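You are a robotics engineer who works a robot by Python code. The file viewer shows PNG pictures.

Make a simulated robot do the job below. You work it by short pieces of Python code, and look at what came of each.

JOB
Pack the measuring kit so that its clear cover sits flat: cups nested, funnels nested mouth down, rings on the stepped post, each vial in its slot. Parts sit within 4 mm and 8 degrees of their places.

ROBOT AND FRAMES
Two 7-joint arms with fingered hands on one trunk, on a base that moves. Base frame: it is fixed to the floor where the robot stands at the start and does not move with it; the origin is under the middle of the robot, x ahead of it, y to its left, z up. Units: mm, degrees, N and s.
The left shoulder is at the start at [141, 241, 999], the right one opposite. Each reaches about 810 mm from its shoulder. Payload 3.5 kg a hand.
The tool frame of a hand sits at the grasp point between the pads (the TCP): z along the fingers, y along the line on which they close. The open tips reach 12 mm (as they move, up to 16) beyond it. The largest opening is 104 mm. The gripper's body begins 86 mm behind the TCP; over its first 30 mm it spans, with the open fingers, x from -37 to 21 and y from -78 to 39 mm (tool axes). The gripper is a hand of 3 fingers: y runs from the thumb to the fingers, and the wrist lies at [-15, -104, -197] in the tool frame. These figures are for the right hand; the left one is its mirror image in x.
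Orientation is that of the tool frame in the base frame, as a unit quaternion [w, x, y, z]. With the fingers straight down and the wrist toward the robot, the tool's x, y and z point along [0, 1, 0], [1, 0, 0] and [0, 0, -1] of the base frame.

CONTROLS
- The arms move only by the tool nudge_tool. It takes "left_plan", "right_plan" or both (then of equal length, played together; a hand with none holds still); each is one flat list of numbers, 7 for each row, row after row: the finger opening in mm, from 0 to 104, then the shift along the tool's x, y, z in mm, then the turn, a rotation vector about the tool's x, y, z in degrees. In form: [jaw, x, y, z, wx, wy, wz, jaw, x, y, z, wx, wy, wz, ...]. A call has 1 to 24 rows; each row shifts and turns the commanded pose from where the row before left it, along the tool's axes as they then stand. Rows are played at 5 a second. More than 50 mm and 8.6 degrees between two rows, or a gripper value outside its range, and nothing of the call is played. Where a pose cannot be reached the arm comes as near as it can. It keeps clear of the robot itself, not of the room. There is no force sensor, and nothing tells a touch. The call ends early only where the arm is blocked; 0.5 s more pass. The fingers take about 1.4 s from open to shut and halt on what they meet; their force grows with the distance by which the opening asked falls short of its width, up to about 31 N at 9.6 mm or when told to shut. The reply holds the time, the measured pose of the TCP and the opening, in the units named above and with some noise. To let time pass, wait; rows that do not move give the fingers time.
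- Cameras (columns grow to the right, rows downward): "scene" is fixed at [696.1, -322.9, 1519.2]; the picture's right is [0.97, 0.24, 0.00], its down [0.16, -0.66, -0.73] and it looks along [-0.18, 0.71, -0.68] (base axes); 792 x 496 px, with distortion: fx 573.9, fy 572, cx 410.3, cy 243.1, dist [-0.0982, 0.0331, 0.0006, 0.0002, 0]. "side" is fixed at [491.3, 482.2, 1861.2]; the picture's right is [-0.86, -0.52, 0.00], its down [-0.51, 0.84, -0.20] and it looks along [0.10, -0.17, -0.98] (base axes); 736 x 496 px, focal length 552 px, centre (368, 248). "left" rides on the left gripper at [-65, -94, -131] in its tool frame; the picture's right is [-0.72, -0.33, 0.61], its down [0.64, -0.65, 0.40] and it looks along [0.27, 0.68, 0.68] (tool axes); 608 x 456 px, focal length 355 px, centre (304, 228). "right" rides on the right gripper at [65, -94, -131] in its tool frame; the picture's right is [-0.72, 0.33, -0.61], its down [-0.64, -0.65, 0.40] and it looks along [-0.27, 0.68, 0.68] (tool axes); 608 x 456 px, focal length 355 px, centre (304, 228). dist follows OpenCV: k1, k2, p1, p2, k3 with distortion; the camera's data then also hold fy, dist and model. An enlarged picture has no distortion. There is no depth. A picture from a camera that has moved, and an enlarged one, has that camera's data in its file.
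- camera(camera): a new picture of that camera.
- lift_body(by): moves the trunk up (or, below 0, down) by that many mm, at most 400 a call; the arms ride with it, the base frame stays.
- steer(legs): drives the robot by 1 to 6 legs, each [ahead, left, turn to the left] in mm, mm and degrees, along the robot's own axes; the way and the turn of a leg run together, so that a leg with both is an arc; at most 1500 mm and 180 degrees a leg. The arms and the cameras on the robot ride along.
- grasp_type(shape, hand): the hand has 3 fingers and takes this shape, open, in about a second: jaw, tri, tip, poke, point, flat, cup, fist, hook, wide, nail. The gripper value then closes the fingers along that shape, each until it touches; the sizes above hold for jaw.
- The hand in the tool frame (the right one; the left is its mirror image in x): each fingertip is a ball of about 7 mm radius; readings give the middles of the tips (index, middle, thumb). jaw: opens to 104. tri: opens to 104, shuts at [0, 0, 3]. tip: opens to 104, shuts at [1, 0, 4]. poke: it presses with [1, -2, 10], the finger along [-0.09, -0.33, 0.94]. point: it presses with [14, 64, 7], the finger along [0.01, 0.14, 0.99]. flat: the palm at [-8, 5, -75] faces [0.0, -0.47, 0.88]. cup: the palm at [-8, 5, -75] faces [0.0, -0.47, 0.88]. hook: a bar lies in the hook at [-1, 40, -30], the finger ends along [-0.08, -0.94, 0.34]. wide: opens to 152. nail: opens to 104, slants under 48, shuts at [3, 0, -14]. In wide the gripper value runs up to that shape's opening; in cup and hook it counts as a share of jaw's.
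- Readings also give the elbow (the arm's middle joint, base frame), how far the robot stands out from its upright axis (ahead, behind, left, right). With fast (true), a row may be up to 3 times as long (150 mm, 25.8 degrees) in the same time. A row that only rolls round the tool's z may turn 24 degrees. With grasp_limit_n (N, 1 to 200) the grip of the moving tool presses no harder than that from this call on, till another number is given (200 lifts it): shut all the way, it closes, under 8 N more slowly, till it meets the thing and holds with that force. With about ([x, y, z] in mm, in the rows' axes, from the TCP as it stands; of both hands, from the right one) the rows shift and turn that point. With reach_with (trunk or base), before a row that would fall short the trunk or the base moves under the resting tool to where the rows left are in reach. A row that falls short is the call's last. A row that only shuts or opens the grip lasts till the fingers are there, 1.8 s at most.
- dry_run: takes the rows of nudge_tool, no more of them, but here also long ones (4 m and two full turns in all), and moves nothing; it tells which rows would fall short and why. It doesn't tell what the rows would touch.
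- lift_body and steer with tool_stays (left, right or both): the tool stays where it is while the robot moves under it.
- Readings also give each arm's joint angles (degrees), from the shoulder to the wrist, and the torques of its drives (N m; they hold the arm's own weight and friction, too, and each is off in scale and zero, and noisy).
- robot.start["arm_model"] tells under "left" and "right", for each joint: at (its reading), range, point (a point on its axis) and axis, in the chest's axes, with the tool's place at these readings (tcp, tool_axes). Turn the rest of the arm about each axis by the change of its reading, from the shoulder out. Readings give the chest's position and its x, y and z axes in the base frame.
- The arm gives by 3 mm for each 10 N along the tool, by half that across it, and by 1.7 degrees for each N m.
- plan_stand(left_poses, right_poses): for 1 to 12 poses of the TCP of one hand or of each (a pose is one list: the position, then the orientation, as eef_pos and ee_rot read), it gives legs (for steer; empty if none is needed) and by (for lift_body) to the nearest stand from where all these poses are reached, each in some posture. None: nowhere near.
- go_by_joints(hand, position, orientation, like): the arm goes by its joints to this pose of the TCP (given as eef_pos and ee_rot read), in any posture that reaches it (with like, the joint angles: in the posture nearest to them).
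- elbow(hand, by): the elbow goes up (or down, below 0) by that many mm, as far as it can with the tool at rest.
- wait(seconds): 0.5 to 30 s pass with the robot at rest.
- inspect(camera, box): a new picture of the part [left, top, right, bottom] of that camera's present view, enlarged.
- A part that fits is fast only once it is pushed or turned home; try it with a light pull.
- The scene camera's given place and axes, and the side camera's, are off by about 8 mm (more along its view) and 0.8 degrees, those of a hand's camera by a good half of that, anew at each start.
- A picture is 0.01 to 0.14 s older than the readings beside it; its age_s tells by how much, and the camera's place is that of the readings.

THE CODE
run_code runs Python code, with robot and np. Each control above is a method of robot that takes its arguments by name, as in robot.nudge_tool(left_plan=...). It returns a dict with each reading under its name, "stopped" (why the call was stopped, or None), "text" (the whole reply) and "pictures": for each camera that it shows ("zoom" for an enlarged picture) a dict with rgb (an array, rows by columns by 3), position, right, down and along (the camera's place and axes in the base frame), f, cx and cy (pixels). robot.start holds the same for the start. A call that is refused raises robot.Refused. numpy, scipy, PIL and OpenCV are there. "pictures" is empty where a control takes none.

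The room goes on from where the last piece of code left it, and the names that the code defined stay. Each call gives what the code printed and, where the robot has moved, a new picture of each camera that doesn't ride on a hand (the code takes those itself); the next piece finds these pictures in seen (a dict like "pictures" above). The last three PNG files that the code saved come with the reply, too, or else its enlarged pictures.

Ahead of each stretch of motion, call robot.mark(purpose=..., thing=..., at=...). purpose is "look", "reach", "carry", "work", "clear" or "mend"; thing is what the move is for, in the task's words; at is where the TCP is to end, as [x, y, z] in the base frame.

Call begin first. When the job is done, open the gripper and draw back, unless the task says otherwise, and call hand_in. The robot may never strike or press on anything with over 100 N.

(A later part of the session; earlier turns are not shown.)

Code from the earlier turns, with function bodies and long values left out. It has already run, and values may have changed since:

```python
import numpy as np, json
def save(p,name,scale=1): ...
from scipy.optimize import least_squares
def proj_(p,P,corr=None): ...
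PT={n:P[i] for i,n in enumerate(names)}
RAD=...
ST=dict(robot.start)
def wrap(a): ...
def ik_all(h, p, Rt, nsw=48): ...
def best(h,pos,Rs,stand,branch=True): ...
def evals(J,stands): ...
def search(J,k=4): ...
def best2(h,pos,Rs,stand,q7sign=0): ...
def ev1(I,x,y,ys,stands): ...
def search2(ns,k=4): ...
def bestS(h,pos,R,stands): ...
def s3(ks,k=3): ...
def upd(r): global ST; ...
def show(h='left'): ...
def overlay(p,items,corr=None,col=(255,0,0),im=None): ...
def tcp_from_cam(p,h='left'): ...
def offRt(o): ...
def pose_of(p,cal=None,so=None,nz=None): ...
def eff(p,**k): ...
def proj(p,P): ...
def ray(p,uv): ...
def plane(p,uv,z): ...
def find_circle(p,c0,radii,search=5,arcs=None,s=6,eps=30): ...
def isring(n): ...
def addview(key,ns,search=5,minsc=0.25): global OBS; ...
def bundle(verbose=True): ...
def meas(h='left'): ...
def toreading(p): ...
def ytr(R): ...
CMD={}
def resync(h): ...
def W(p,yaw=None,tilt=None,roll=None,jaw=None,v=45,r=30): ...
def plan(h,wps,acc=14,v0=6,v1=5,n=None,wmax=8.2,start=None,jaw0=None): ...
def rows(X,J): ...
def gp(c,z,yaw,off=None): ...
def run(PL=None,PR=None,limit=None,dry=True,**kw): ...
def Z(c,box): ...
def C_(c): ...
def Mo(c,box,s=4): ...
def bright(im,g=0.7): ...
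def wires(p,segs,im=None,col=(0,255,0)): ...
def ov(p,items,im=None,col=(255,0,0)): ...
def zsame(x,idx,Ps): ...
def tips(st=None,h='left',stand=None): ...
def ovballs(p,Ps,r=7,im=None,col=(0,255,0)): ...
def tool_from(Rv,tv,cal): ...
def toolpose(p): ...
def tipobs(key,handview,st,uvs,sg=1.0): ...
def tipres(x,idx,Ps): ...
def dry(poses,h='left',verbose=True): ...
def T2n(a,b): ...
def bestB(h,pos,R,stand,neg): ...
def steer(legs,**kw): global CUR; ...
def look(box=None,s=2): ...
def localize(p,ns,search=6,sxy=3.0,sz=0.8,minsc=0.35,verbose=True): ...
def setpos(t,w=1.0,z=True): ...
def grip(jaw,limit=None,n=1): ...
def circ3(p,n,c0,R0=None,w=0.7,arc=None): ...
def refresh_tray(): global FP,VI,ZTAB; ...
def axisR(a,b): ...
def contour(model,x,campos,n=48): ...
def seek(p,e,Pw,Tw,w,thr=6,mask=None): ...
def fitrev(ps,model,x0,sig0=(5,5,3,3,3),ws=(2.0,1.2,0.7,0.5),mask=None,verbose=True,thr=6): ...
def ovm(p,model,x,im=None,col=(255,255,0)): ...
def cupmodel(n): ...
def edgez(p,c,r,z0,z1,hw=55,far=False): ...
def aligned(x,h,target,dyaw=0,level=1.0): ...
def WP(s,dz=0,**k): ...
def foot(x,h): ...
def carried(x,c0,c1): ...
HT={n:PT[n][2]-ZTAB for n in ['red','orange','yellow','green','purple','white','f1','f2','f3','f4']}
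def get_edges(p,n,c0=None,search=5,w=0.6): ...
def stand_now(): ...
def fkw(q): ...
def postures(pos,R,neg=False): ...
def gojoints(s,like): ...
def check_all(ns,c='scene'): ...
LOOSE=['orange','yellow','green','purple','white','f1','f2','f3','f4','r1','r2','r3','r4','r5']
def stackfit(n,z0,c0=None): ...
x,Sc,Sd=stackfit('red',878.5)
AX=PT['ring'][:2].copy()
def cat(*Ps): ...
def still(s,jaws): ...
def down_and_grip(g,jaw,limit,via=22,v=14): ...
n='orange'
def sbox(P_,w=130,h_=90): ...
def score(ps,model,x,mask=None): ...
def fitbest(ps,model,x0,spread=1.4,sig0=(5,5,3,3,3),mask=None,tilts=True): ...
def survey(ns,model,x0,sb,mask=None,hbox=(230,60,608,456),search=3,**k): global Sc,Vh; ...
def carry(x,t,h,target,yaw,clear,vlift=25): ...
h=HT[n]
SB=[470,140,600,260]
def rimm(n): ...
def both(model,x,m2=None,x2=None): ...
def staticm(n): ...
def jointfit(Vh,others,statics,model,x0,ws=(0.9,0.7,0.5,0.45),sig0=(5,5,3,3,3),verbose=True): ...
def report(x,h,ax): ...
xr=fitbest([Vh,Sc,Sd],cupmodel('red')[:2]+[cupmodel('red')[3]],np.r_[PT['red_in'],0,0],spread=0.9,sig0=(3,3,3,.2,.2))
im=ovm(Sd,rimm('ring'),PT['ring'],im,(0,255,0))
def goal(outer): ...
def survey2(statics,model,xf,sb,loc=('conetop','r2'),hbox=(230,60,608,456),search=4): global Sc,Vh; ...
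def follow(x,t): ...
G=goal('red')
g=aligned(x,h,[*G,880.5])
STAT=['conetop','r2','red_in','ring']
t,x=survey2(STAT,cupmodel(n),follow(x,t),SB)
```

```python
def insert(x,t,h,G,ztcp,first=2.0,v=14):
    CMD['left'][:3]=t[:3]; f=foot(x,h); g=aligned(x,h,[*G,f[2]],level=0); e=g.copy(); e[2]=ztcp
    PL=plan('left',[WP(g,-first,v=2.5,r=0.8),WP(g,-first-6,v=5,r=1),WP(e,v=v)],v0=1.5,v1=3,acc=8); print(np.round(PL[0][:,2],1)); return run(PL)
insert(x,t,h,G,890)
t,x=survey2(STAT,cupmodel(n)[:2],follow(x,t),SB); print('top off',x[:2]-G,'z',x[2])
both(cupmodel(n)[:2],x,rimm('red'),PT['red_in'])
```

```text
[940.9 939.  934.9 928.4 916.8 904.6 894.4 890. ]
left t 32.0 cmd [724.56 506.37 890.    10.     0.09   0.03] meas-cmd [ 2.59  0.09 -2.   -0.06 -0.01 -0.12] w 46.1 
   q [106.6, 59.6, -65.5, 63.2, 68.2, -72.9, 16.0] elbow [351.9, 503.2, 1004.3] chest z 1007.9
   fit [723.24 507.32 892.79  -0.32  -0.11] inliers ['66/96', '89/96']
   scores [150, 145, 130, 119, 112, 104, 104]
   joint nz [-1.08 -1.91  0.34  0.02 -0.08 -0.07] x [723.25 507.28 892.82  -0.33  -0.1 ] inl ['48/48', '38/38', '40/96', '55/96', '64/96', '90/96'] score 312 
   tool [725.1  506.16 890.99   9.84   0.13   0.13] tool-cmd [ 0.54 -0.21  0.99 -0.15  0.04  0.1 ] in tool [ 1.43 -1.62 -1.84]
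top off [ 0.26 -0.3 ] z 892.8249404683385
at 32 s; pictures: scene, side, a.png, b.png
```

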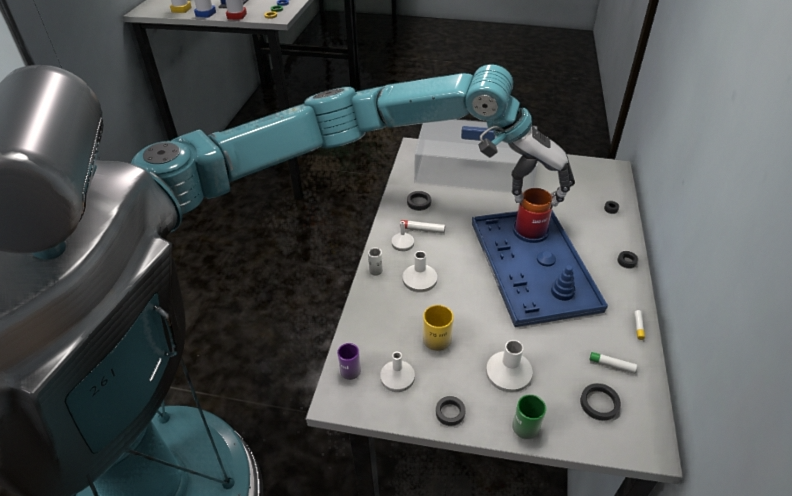

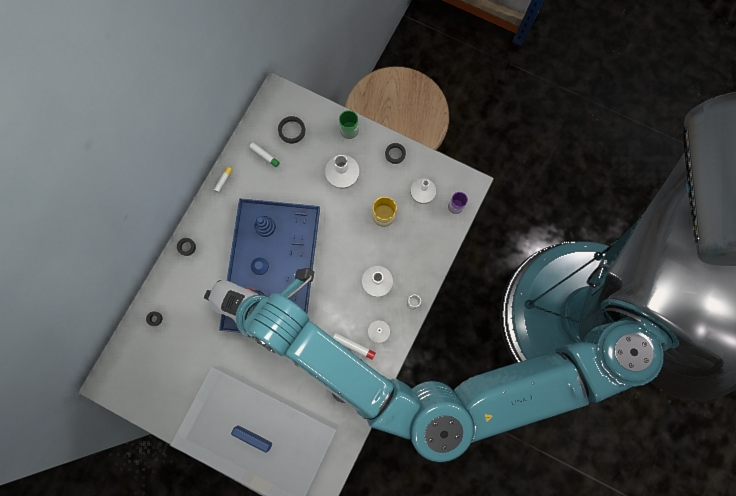

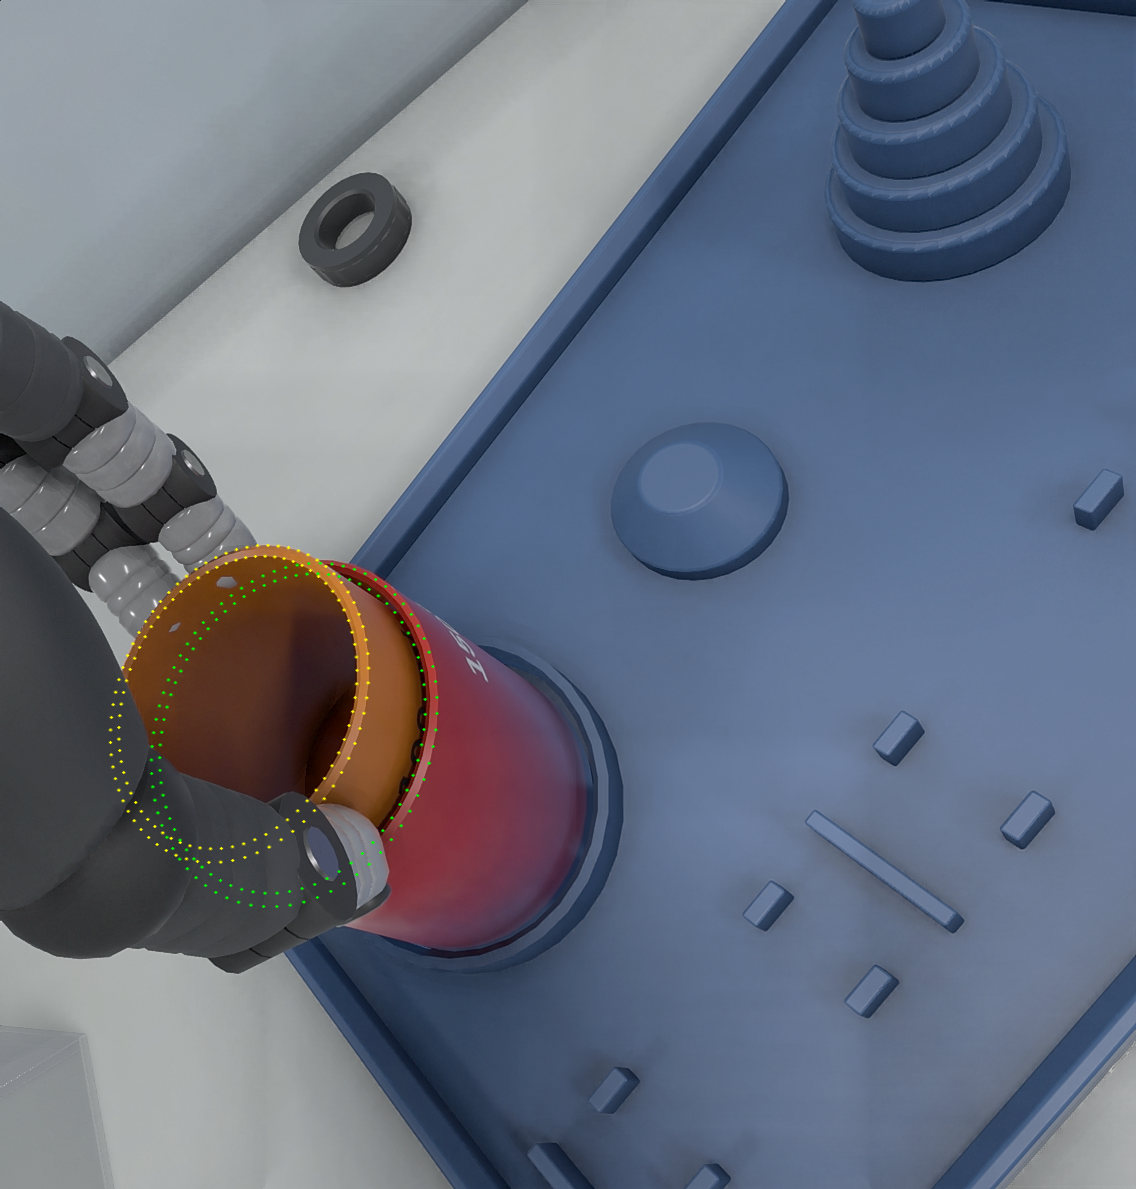

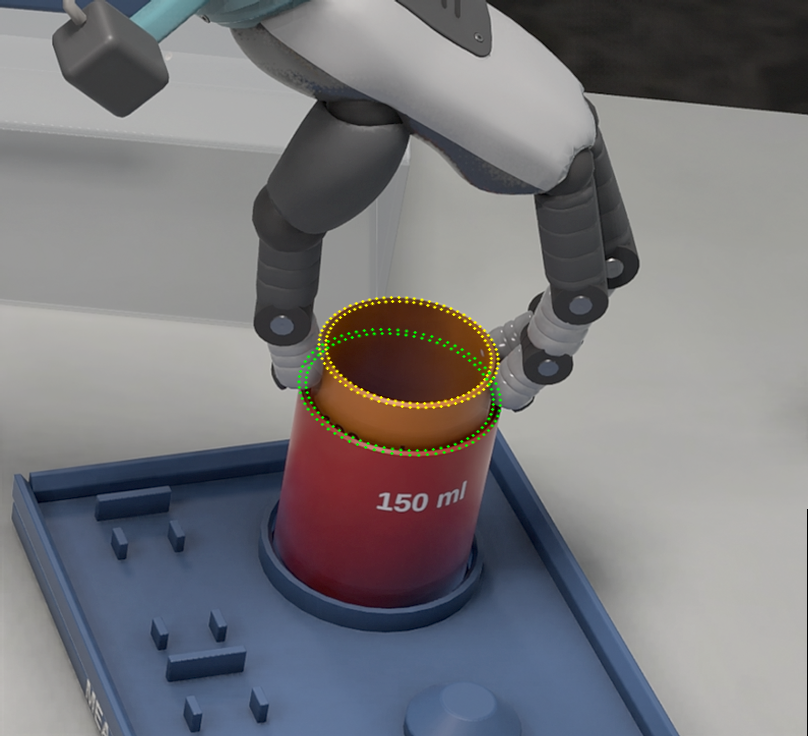

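```python
def release(jaw,thing):
    robot.mark(purpose='clear',thing=thing,at=list(toreading(CMD['left'][:3])))
    return grip(jaw)
def goto_pick(g,thing,jaw,hover=24,ztravel=925,lift=None,vlift=25):
    robot.mark(purpose='reach',thing=thing,at=list(toreading(g[:3])))
    c=CMD['left'].copy(); up=c.copy(); up[2]=ztravel; over=g.copy(); over[2]=max(ztravel,g[2]+hover+15); up[4:]=0
    return run(plan('left',[WP(up,v=vlift,r=lift or min(25,(ztravel-c[2])*0.6)),WP(over,jaw=jaw,v=45,r=25),WP(g,hover,v=16)],v1=4))
def locate(ns,hbox=(230,60,608,456),search=5):
    global Vh
    Vh=Mo('left',list(hbox),3); t=localize(Vh,ns,search=search,minsc=0.3); t[3]=CMD['left'][3]+wrap(t[3]-CMD['left'][3]); return t
def stackfit(ns,z0=877.1,spread=0.9):
    global Sc,Sd
    Sc=Mo('scene',[470,160,600,243],6); Sd=Mo('side',[200,260,323,343],6); prev=AX
    for i,n in enumerate(ns):
        c0=PT[n+'_in'] if n+'_in' in PT else np.r_[prev,z0-0.75*i]
        x=fitbest([Sc,Sd],rimm(n),np.r_[c0,0,0],spread=spread,sig0=(3,3,3,.3,.3)); print(n,'off axis',x[:2]-AX,'rim z',round(x[2],2),x[3:])
        PT[n+'_in']=x[:3].copy(); RAD[n+'_in']=list(RAD[n]); prev=x[:2]
    im=bright(Sd['rgb']); im2=bright(Sc['rgb'])
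    for n in ns: im=ovm(Sd,rimm(n),PT[n+'_in'],im); im2=ovm(Sc,rimm(n),PT[n+'_in'],im2)
    save(np.hstack([im[130:410,150:430],im2[120:400,260:540]]),'c.png',2.5)
release(64,'orange cup')
n='yellow'; GO=np.array([1.5,-0.7,0]); g=np.r_[gp(PT[n],PT[n][2]-1.7,-40),-40,0,0]
goto_pick(g,'yellow cup',64)
LOOSE.remove('orange'); check_all(LOOSE)
t=locate(['yellow','r3','f2']); save(ov(Vh,[(PT[k],RAD[k][1]) for k in LOOSE]),'a.png',0.8)
stackfit(['red','orange'])
```

```text
left t 33.2 cmd [724.56 506.37 890.    10.     0.09   0.03] meas-cmd [ 2.59 -0.11 -1.9  -0.06 -0.09 -0.03] w 63.9 
   q [106.6, 59.6, -65.5, 63.2, 68.2, -72.9, 16.0] elbow [351.9, 503.2, 1004.3] chest z 1007.9
left t 36.0 cmd [603.39 219.72 881.61 -40.     0.     0.  ] meas-cmd [ 0.63  1.62 -1.41  0.03  0.2   0.16] w 63.8 
   q [100.2, 57.7, -63.2, 108.8, 81.7, -73.3, 15.0] elbow [358.0, 495.6, 982.8] chest z 1007.8
yellow:0.7(0.33) green:0.2(0.81) purple:0.2(0.80) white:0.2(0.55) f1:0.2(0.84) f2:0.2(0.95) f3:5.1(0.11) f4:0.0(0.94) r1:0.2(0.75) r2:0.2(0.69) r3:0.2(0.85) r4:2.7(0.09) r5:0.0(0.85)
   yellow [-2.2  0.7] 0.5   r3 [-2.2  1.5] 0.85   f2 [-1.5  1.5] 0.89
   nz [ 0.95 -0.56  1.46 -0.   -0.01 -0.02] cost 7.2 tool [604.53 219.53 881.51 -39.94   0.3   -0.04] tool-cmd [ 1.15 -0.19 -0.1   0.06  0.3  -0.04]
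   fit [723.16 507.67 877.16  -0.01  -0.01] inliers ['96/96', '96/96']
   scores [186, 185, 185, 185, 185, 137, 102]
red off axis [-0.06  1.12] rim z 877.16 [-0.01 -0.01]
   fit [723.34 506.73 877.23  -0.06  -0.01] inliers ['96/96', '96/96']
   scores [183, 183, 183, 183, 182, 140, 113]
orange off axis [0.11 0.18] rim z 877.23 [-0.06 -0.01]
at 36 s; pictures: scene, side, a.png, c.png
```

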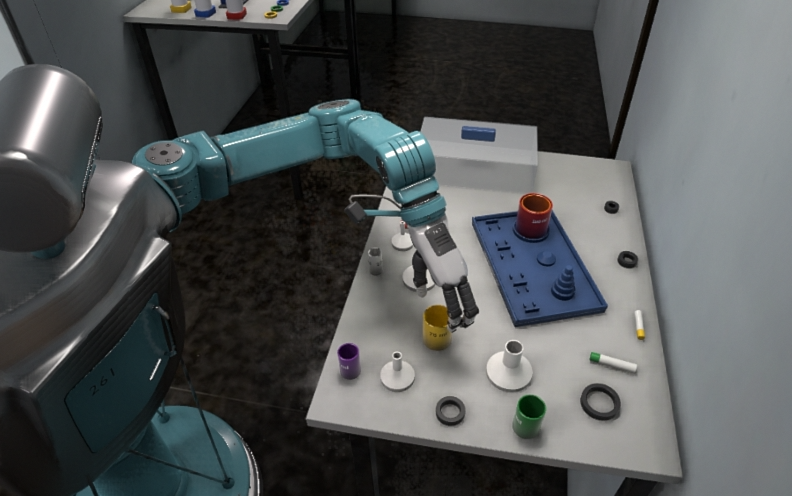

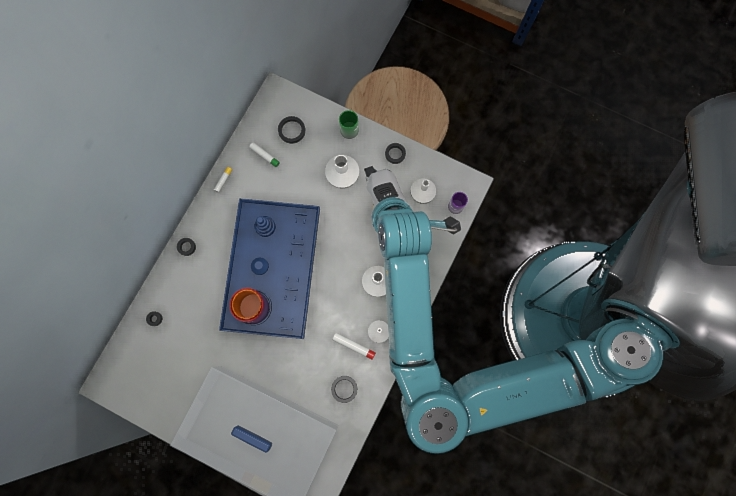

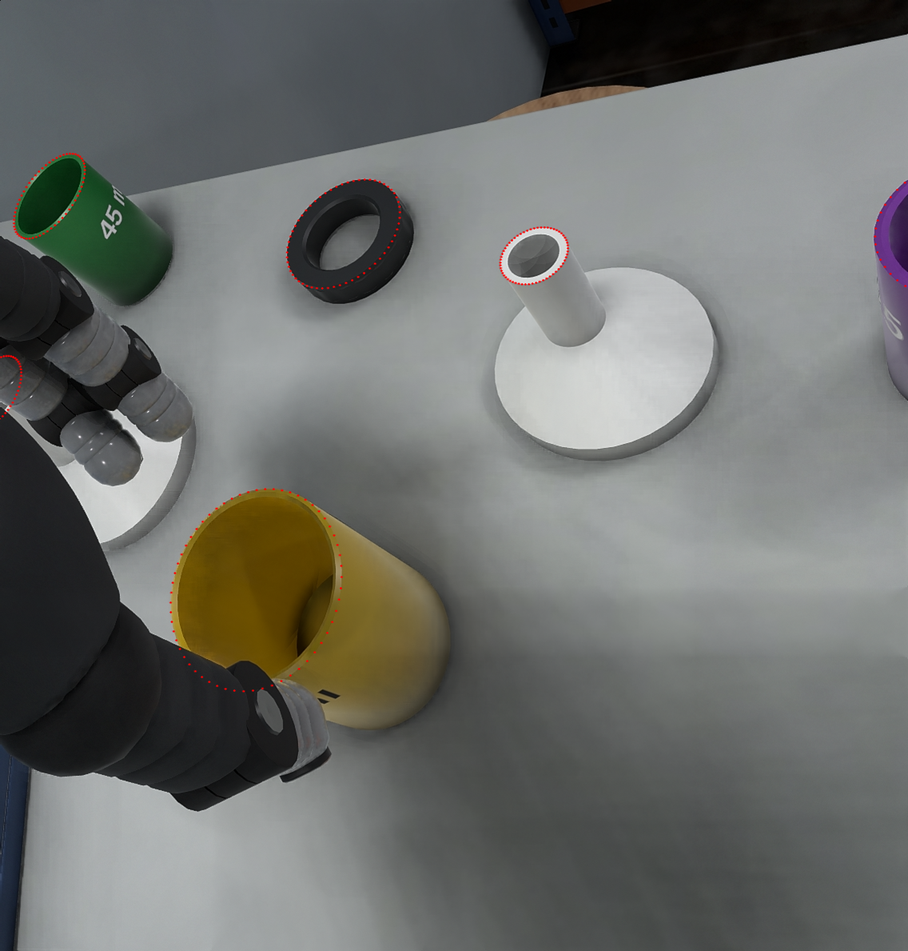

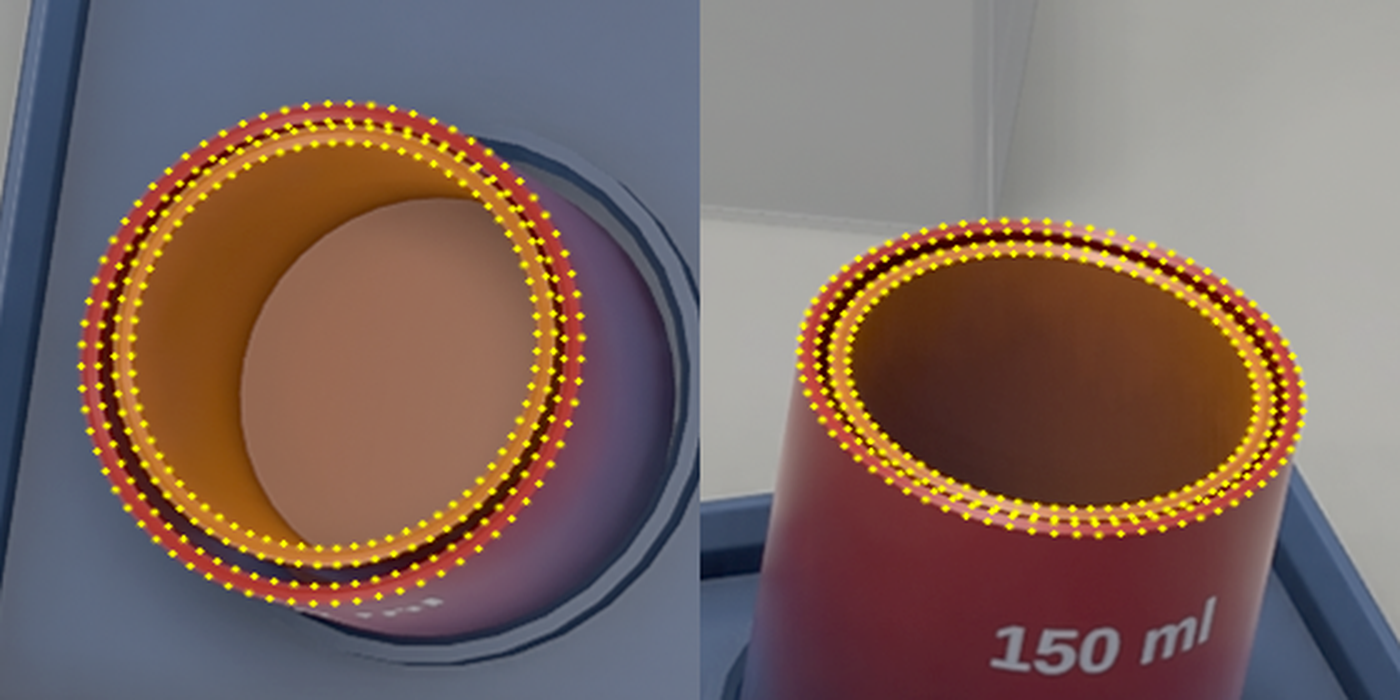

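```python
def pick_cup(n,t,yaw,jaw,statics,limit=6):
    CMD['left'][:3]=t[:3]; g=np.r_[gp(PT[n],PT[n][2]-1.9,yaw),yaw,0,0]
    down_and_grip(g,jaw,limit,via=13,v=10); print(ST['left_fingertips'])
    t,x=survey2(statics,cupmodel(n),lambda t_: np.r_[PT[n],0,0],sbox(PT[n]-[0,0,20],120,80),loc=statics); print('moved by',x[:3]-PT[n],'lean',x[3:]); return t,x
BIAS=np.array([1.8,-1.4,0.6])
t,x=pick_cup(n,t,-40,64,['r3','f2'])
assert ST['left_gripper_width']>2*RAD[n][1]-9 and np.abs(x[3:]).max()<4
robot.mark(purpose='carry',thing='yellow cup into the orange cup',at=list(toreading([*AX,890])))
h=HT[n]; G=goal('orange'); xf=carry(x,t,h,np.r_[G,883]+BIAS,10,897)
STAT=['conetop','r2','red_in','orange_in','ring']
t,x=survey2(STAT,cupmodel(n),xf,SB); report(x,h,G); both(cupmodel(n),x,rimm('orange'),PT['orange_in'])
```

```text
left t 38.4 cmd [603.39 219.72 857.41 -40.     0.     0.  ] meas-cmd [-0.57  0.52 -0.71  0.03  0.2   0.16] w 38.4 
   q [97.0, 58.5, -64.1, 110.1, 79.4, -70.4, 15.2] elbow [356.1, 497.6, 974.2] chest z 1007.8
[[-6.0, 25.3, 3.9], [11.0, 24.8, 4.3], [0.2, -29.3, 2.6]]
   fit [602.84 221.83 859.44  -0.14  -0.05] inliers ['93/139', '103/139']
   scores [176, 176, 156, 149, 127, 126, 125]
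   joint nz [-0.56 -0.2   1.07  0.13 -0.1   0.01] x [602.96 222.02 859.37   0.01  -0.05] inl ['38/38', '96/96', '96/139', '103/139'] score 316 
   tool [603.63 219.02 857.3  -39.95   0.3    0.04] tool-cmd [ 0.24 -0.7  -0.11  0.05  0.3   0.04] in tool [ 1.88 -2.43 -2.08]
moved by [-0.86  0.71  0.05] lean [ 0.01 -0.05]
left t 41.6 cmd [727.76 503.73 939.02  10.     0.05  -0.03] meas-cmd [ 1.68  2.13 -0.42 -0.31  0.14  0.34] w 37.3 
   q [113.8, 56.3, -65.7, 57.8, 67.7, -78.3, 12.8] elbow [364.1, 489.3, 1024.8] chest z 1006.7
   fit [725.48 507.25 940.98   0.16  -0.27] inliers ['96/139', '130/139']
   scores [215, 215, 214, 183, 155, 137, 122]
   joint nz [-0.53 -0.27  0.65  0.18 -0.21 -0.08] x [725.51 507.22 941.03   0.17  -0.26] inl ['46/48', '38/38', '70/96', '66/96', '58/96', '98/139', '129/139'] score 477 
   tool [727.71 505.57 938.71   9.75   0.07   0.23] tool-cmd [-0.06  1.84 -0.31 -0.25  0.02  0.27] in tool [ 2.01 -1.88 -2.32]
foot z 883.55 foot off [2.11 0.93] top off [2.29 0.67] lean [ 0.17 -0.26]
at 42 s; pictures: scene, side, a.png, b.png
```

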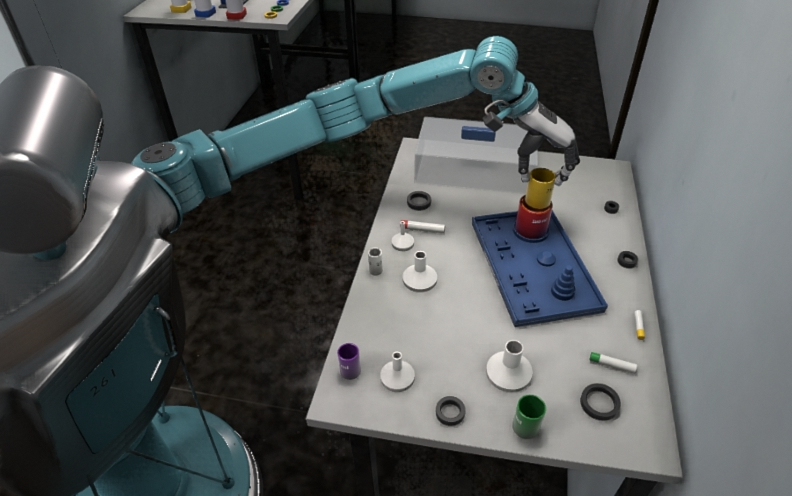

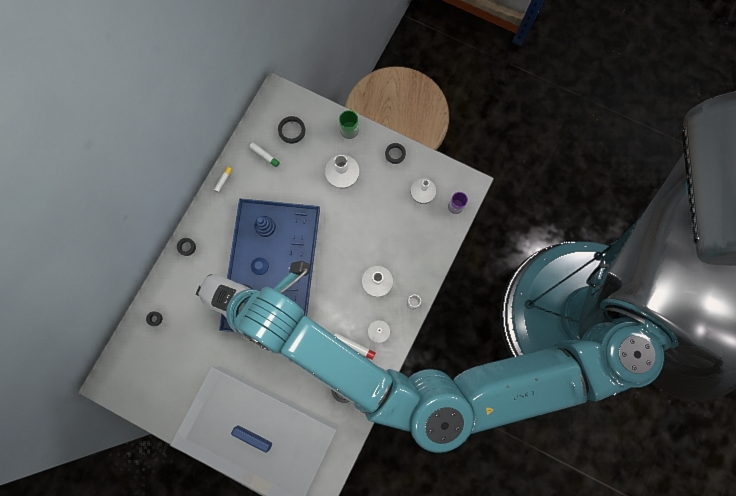

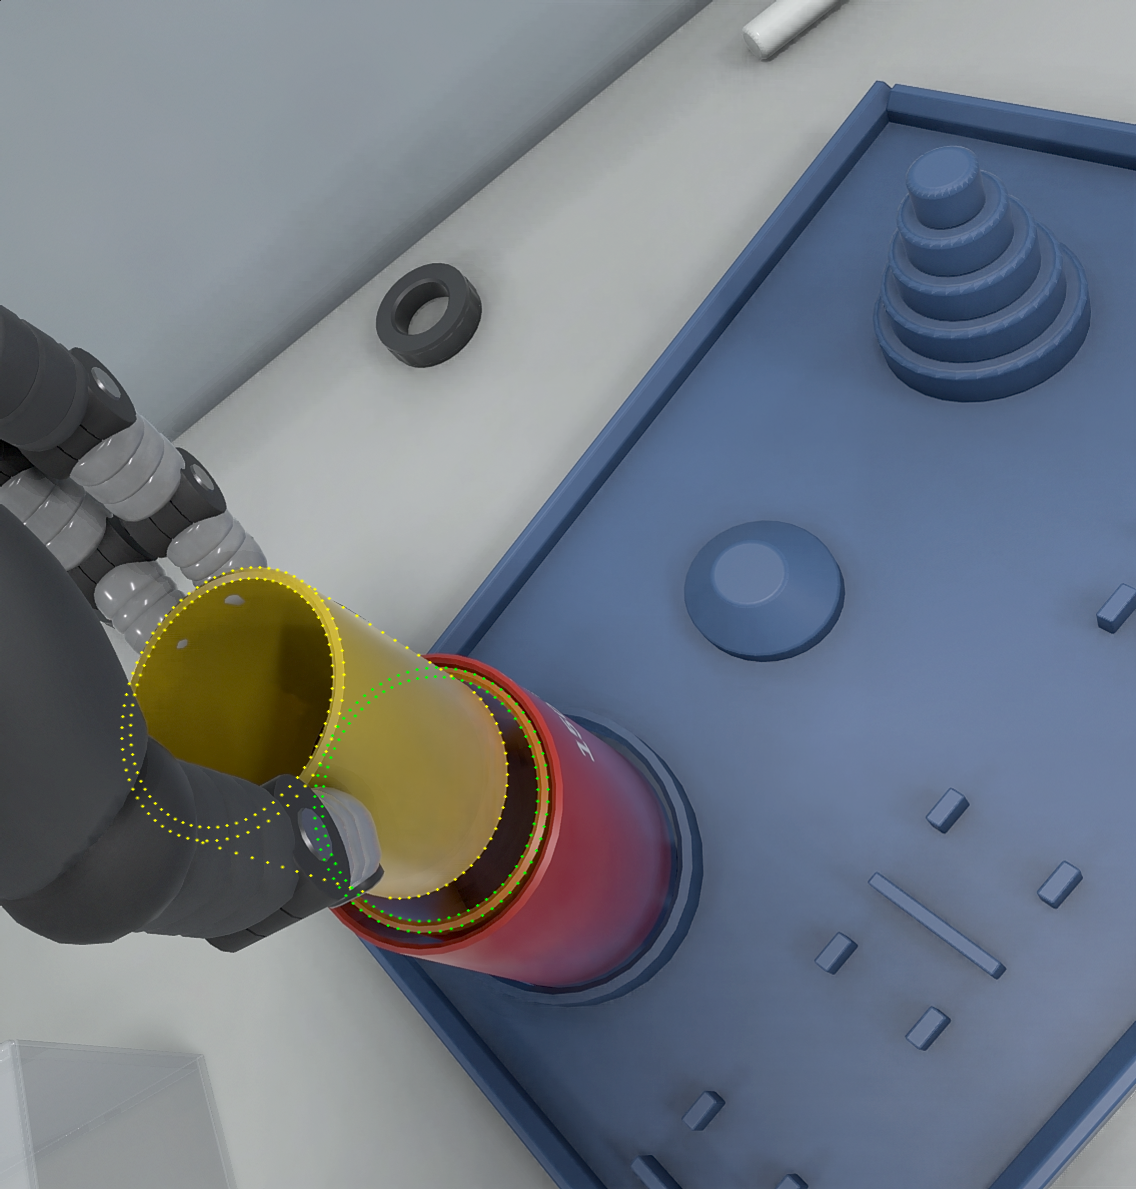

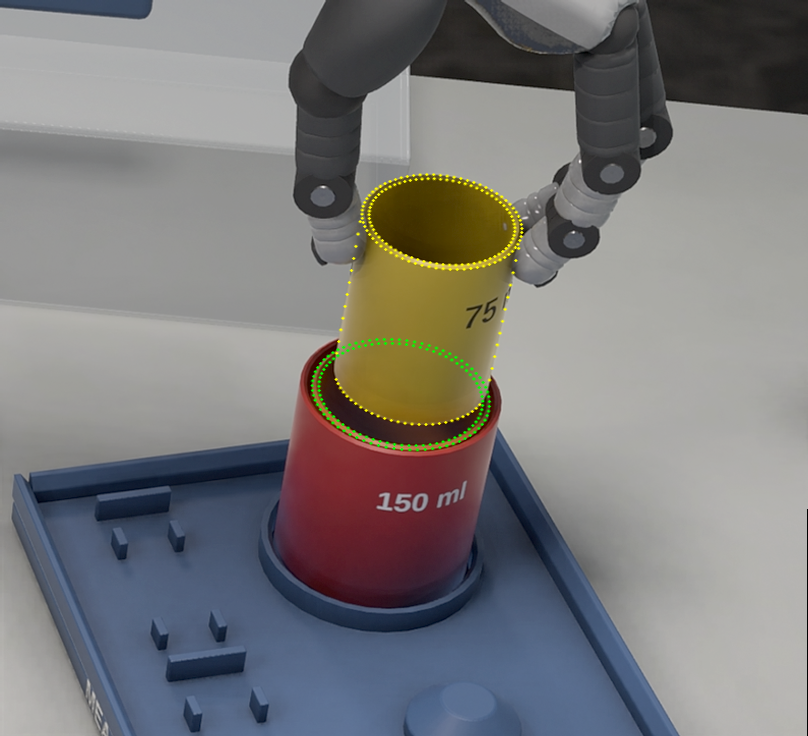

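```python
def centre(x,t,h,G,zfoot,level=1.0,bias=(0,0)):
    CMD['left'][:3]=t[:3]; g=aligned(x,h,[G[0]+bias[0],G[1]+bias[1],zfoot],level=level); return run(plan('left',[WP(g,v=3)],v0=2,v1=2))
def nest(n,outer,x,t,tol=1.4):
    h=HT[n]; G=goal(outer)
    if np.linalg.norm(foot(x,h)[:2]-G)>0.9 or np.abs(x[3:]).max()>0.6:
        centre(x,t,h,G,879.6,bias=(0,0.3)); t,x=survey2(STAT,cupmodel(n),follow(x,t),SB); report(x,h,G)
    assert np.linalg.norm(foot(x,h)[:2]-G)<tol
    insert(x,t,h,G,889.3,first=min(2.0,max(0.8,foot(x,h)[2]-878.3)))
    t,x=survey2(STAT,cupmodel(n)[:2],follow(x,t),SB); print('top off',x[:2]-G,'z',x[2],'lean',x[3:]); return t,x
t,x=nest('yellow','orange',x,t); both(cupmodel(n)[:2],x,rimm('orange'),PT['orange_in'])
```

```text
left t 42.3 cmd [725.43 505.19 934.77  10.     0.17  -0.32] meas-cmd [ 0.12 -0.22  0.03 -0.31 -0.04 -0.02] w 37.3 
   q [112.9, 57.3, -65.3, 59.4, 68.2, -78.0, 13.6] elbow [359.4, 495.6, 1021.2] chest z 1006.7
   fit [722.87 506.47 936.96  -0.12   0.11] inliers ['97/139', '129/139']
   scores [217, 217, 216, 193, 193, 183, 147]
   joint nz [-0.37 -0.03 -0.28  0.03 -0.   -0.07] x [722.89 506.43 937.01  -0.12   0.1 ] inl ['47/48', '37/38', '69/96', '68/96', '64/96', '99/139', '129/139'] score 483 
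   tool [725.07 504.76 934.79   9.79   0.27  -0.25] tool-cmd [-0.36 -0.43  0.01 -0.21  0.1   0.06] in tool [ 2.01 -1.85 -2.24]
foot z 879.53 foot off [-0.22 -0.21] top off [-0.33 -0.12] lean [-0.12  0.1 ]
[934.8 931.7 927.  917.1 904.7 894.  889.3]
left t 43.8 cmd [725.28 504.97 889.3   10.     0.17  -0.32] meas-cmd [ 0.06  0.1  -0.9  -0.31 -0.04 -0.02] w 37.4 
   q [106.1, 60.0, -65.1, 63.9, 68.3, -72.8, 16.3] elbow [353.0, 505.7, 1003.2] chest z 1006.7
   fit [722.38 506.4  892.98  -0.2    0.14] inliers ['61/96', '92/96']
   scores [146, 131, 123, 115, 108, 108, 100]
   joint nz [ 0.12 -1.98  2.39  0.02 -0.05  0.11] x [722.37 506.42 892.96  -0.19   0.14] inl ['46/48', '38/38', '52/96', '42/96', '64/96', '63/96', '92/96'] score 366 
   tool [724.52 504.7  890.81   9.77   0.24  -0.24] tool-cmd [-0.76 -0.27  1.51 -0.23  0.07  0.07] in tool [ 2.05 -1.81 -2.17]
top off [-0.86 -0.13] z 892.9640609355175 lean [-0.19  0.14]
at 44 s; pictures: scene, side, a.png, b.png
```

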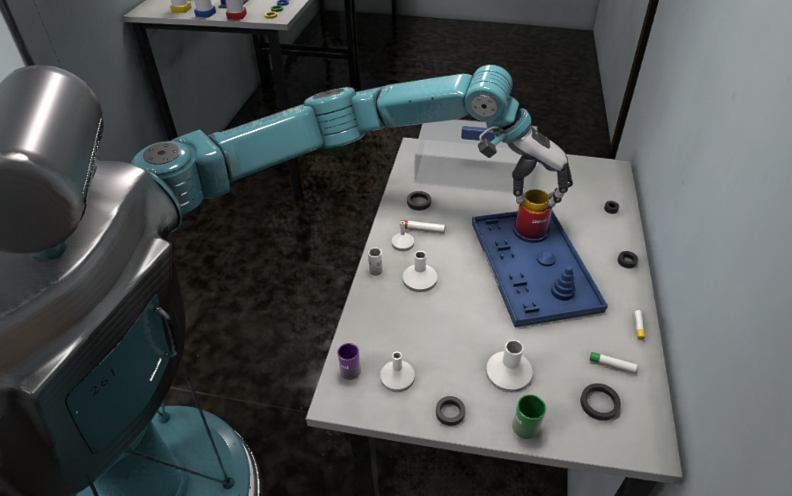

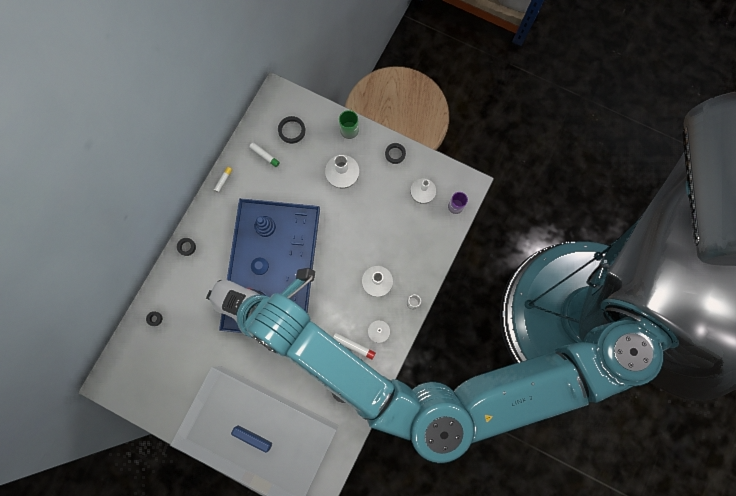

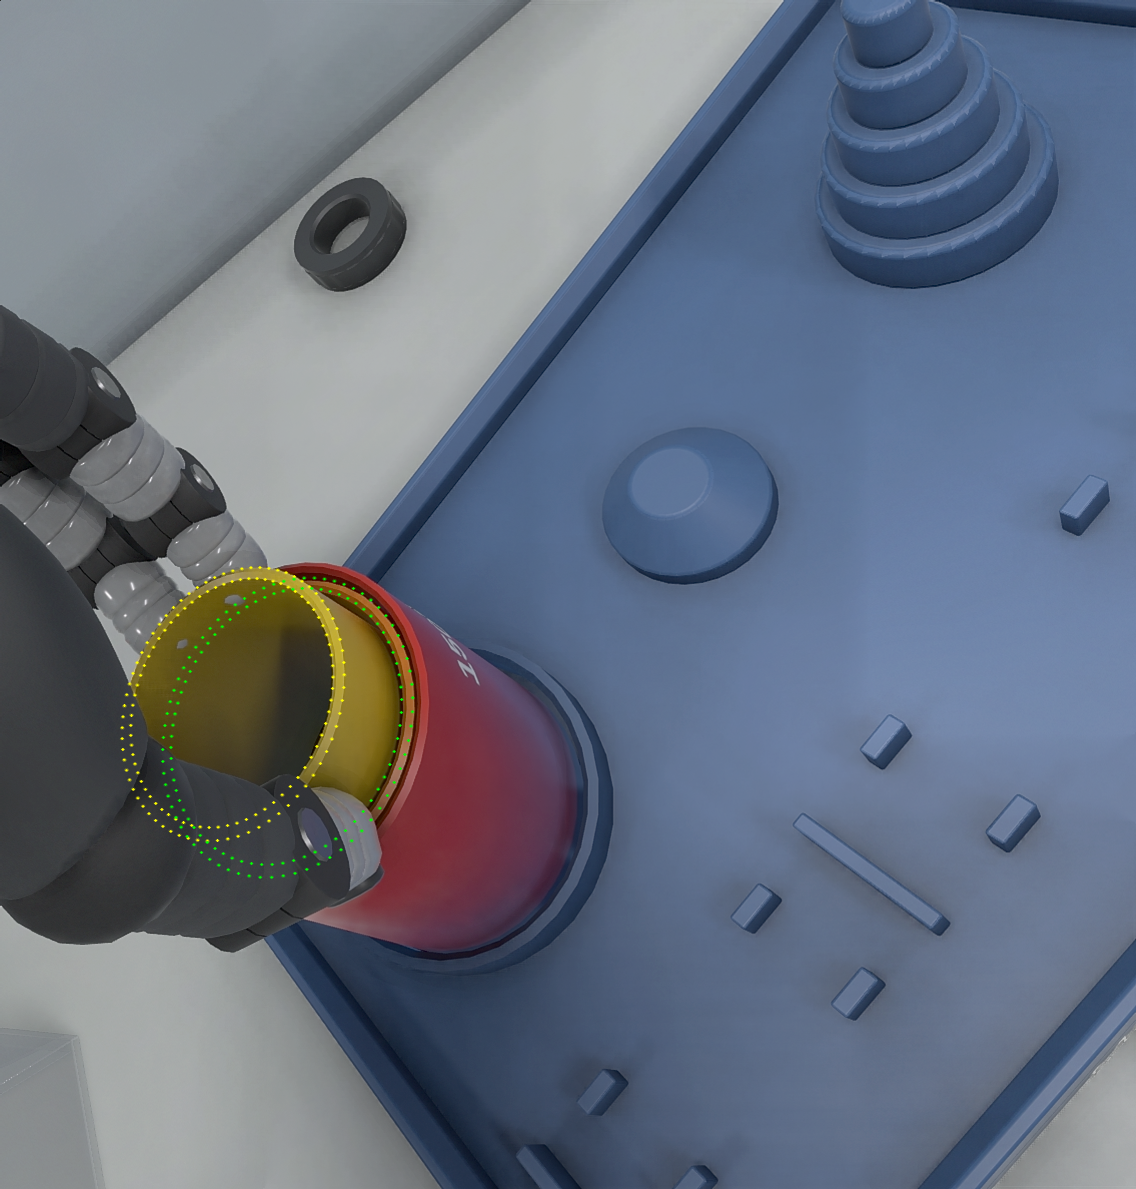

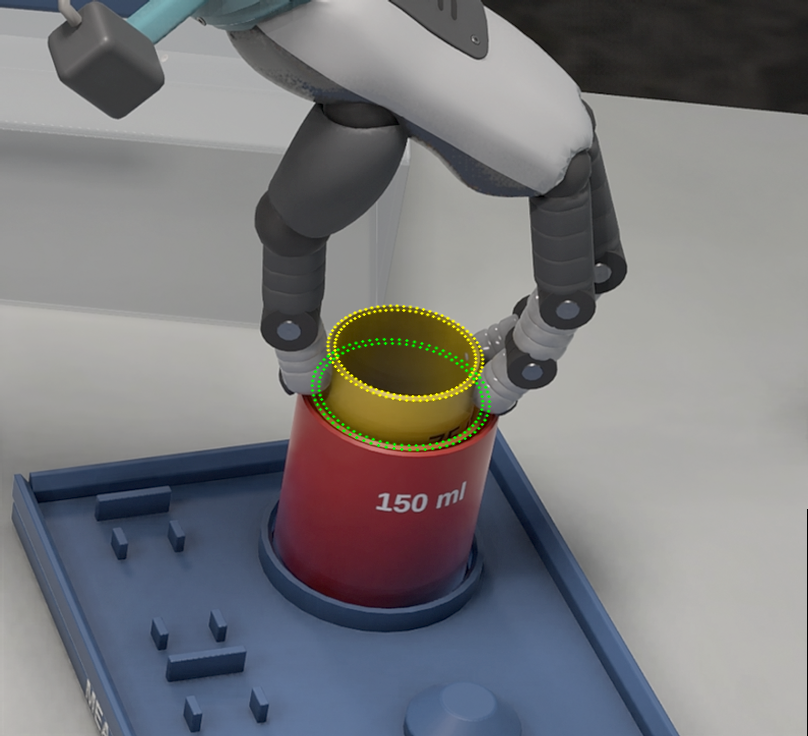

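```python
def release(jaw,thing,up=0):
    robot.mark(purpose='clear',thing=thing,at=list(toreading(CMD['left'][:3]+[0,0,up])))
    if not up: return grip(jaw)
    c=CMD['left']; s=c.copy(); s[2]+=up
    return run((np.array([c,s,s]),[jaw,jaw]),dry=False)
release(56,'yellow cup',1.5)
n='green'; GO=np.array([1.9,-1.8,0]); g=np.r_[gp(PT[n],PT[n][2]-1.9,-20),-20,0,0]
goto_pick(g,'green cup',56)
LOOSE.remove('yellow'); check_all(LOOSE)
t=locate(['green']); save(ov(Vh,[(PT[k],RAD[k][1]) for k in LOOSE]),'a.png',0.8)
stackfit(['red','orange','yellow'],877.8)
```

```text
left t 44.7 cmd [725.28 504.97 890.8   10.     0.17  -0.32] meas-cmd [ 1.26 -0.01 -1.   -0.31 -0.04 -0.02] w 43.6 
   q [106.3, 59.8, -65.0, 63.6, 68.3, -72.9, 16.2] elbow [352.3, 504.8, 1000.4] chest z 1006.7
left t 48.1 cmd [758.13  98.55 877.42 -20.     0.     0.  ] meas-cmd [-0.29 -0.15 -0.12 -0.24  0.19 -0.13] w 55.5 
   q [107.8, 19.3, -69.9, 61.7, 63.3, -72.4, 25.6] elbow [454.7, 320.8, 1003.4] chest z 1007.9
green:0.2(0.70) purple:0.0(0.81) white:0.4(0.58) f1:4.8(0.00) f2:0.2(0.95) f3:0.2(0.92) f4:0.2(0.13) r1:0.2(0.75) r2:0.2(0.70) r3:0.2(0.63) r4:2.3(0.00) r5:0.0(0.76)
   green [0. 0.] 0.59
   nz [ 0.04  0.03 -0.13  0.   -0.    0.  ] cost 1.3 tool [758.1   99.04 877.97 -20.23   0.29  -0.16] tool-cmd [-0.02  0.5   0.54 -0.23  0.29 -0.16]
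   fit [722.99 507.34 877.16  -0.07   0.02] inliers ['96/96', '96/96']
   scores [185, 185, 185, 185, 185, 185, 138]
red off axis [-0.23  0.79] rim z 877.16 [-0.07  0.02]
   fit [722.42 506.54 877.21  -0.02  -0.01] inliers ['96/96', '96/96']
   scores [182, 182, 150, 130, 126, 121, 120]
orange off axis [-0.8 -0. ] rim z 877.21 [-0.02 -0.01]
   fit [721.92 506.19 877.19  -0.04  -0.08] inliers ['96/96', '96/96']
   scores [183, 183, 183, 156, 156, 147, 121]
yellow off axis [-1.3  -0.36] rim z 877.19 [-0.04 -0.08]
at 48 s; pictures: scene, side, a.png, c.png
```

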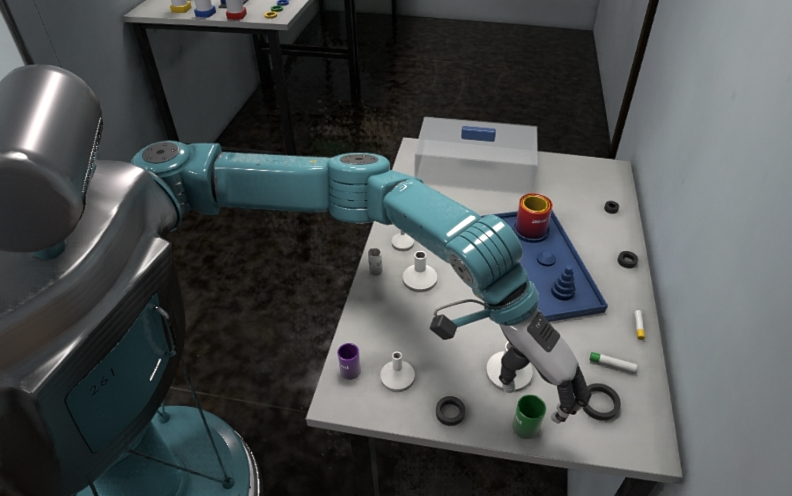

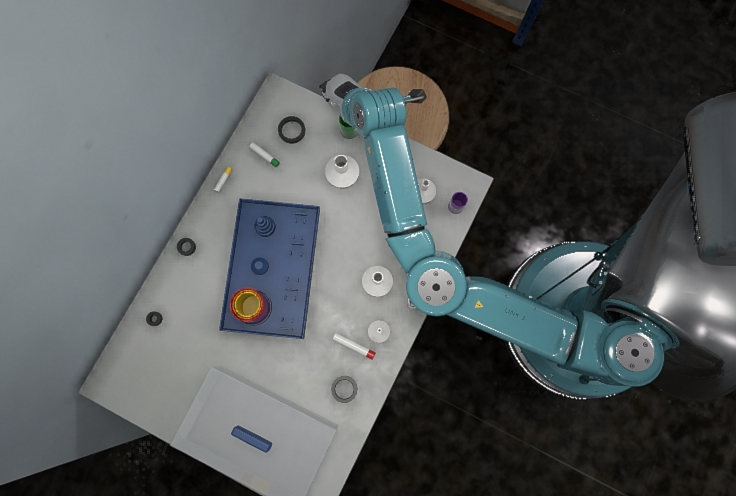

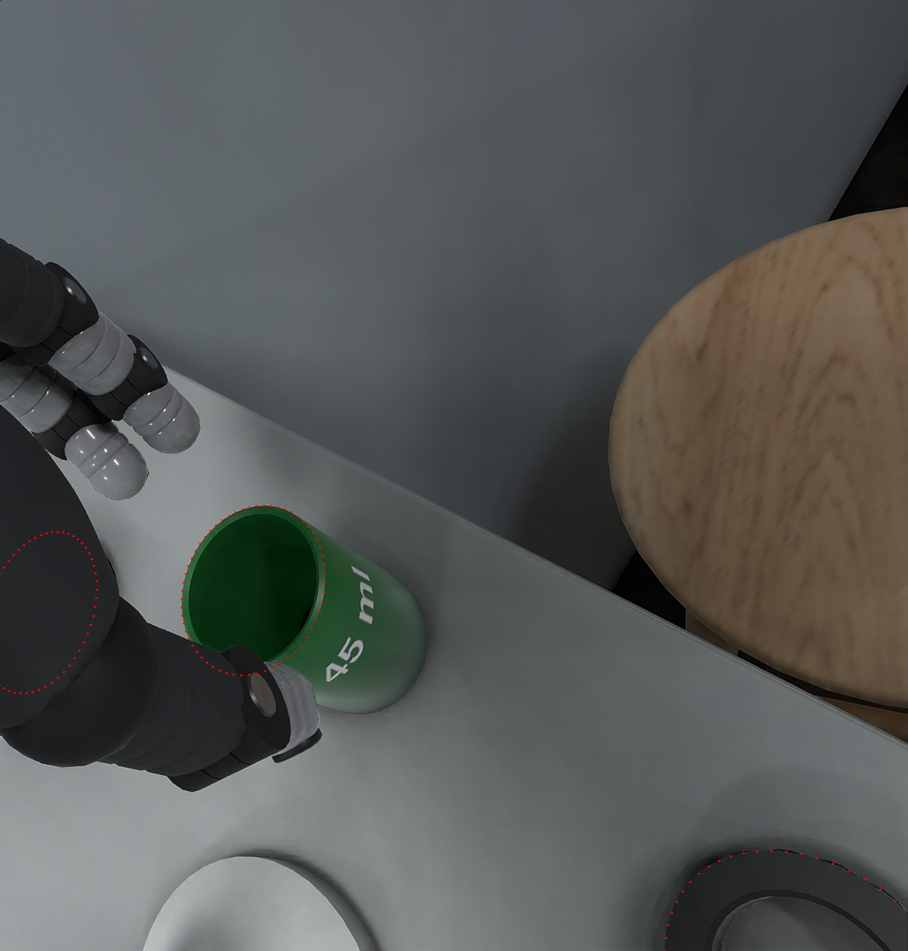

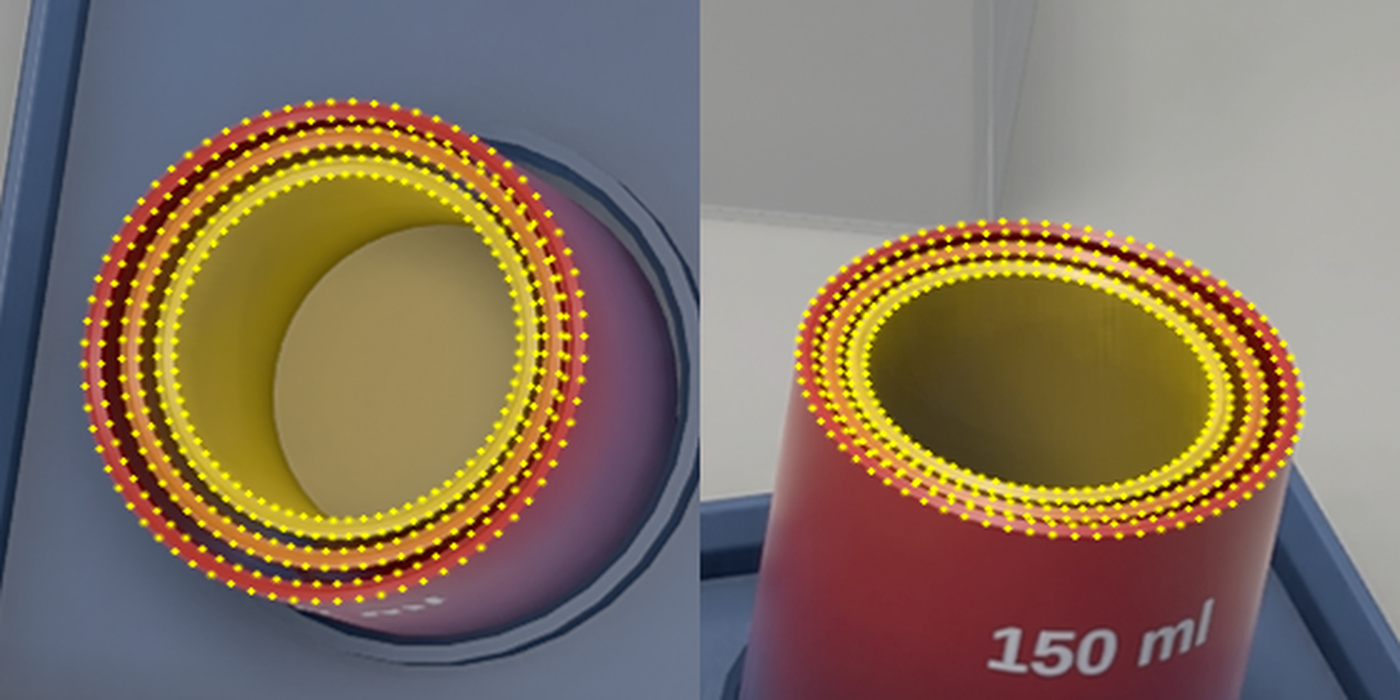

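```python
def survey2(statics,model,xf,sb,loc=('conetop','r2'),hbox=(230,60,608,456),search=4,keep=None):
    global Vh,Sc
    Vh=Mo('left',list(hbox),3); Sc=Mo('scene',sb,6)
    if loc:
        t=localize(Vh,list(loc),search=search,minsc=0.3,sxy=2.5,verbose=False)
    else:
        Vh['nz']=np.zeros(6); p_,R_=toolpose(Vh); Vh['nz'][:3]=CMD['left'][:3]-p_; p_,R_=toolpose(Vh); t=np.r_[p_,ytr(R_)]
    t[3]=CMD['left'][3]+wrap(t[3]-CMD['left'][3])
    if statics: t,_,_=jointfit(Vh,[],statics,None,np.zeros(5),verbose=False)
    x=fitbest([Vh,Sc],model,xf(t))
    return jointfit(Vh,[Sc],statics,model,x)[:2]
t,x=pick_cup(n,t,-20,56,[])
assert ST['left_gripper_width']>2*RAD[n][1]-9.5 and np.abs(x[3:]).max()<4
robot.mark(purpose='carry',thing='green cup into the yellow cup',at=list(toreading([*AX,892])))
BIAS=np.array([0.3,-1.8,0.3])
h=HT[n]; G=goal('yellow'); xf=carry(x,t,h,np.r_[G,883]+BIAS,10,897)
STAT=['conetop','r2','red_in','orange_in','yellow_in']
t,x=survey2(STAT,cupmodel(n),xf,SB); report(x,h,G); both(cupmodel(n),x,rimm('yellow'),PT['yellow_in'])
```

```text
left t 50.7 cmd [758.13  98.55 853.42 -20.     0.     0.  ] meas-cmd [-0.99 -0.65 -0.02 -0.24  0.19 -0.13] w 28.6 
   q [105.9, 20.0, -72.0, 62.8, 62.9, -69.6, 26.9] elbow [453.2, 325.0, 992.6] chest z 1008.3
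[[-4.7, 20.3, 4.0], [10.6, 20.8, 5.2], [-0.5, -25.8, 3.4]]
   fit [756.37 101.16 855.39   0.12  -0.86] inliers ['82/139', '122/139']
   scores [191, 190, 180, 164, 140, 130, 129]
   joint nz [-1.12 -0.57  0.26  0.01 -0.01 -0.  ] x [756.32 101.01 855.53   0.53  -0.43] inl ['98/139', '129/139'] score 223 
   tool [757.59  98.02 853.82 -20.23   0.22  -0.19] tool-cmd [-0.54 -0.52  0.4  -0.23  0.22 -0.19] in tool [ 2.36 -2.21 -1.72]
moved by [-0.76  0.06  0.21] lean [ 0.53 -0.43]
Traceback (most recent call last):
  File "code52", line 14, in <module>
    assert ST['left_gripper_width']>2*RAD[n][1]-9.5 and np.abs(x[3:]).max()<4
           ^^^^^^^^^^^^^^^^^^^^^^^^^^^^^^^^^^^^^^^^^^^^^^^^^^^^^^^^^^^^^^^^^^
AssertionError
at 51 s; pictures: scene, side, 436_zoom.png, 437_zoom.png, 438_zoom.png
```

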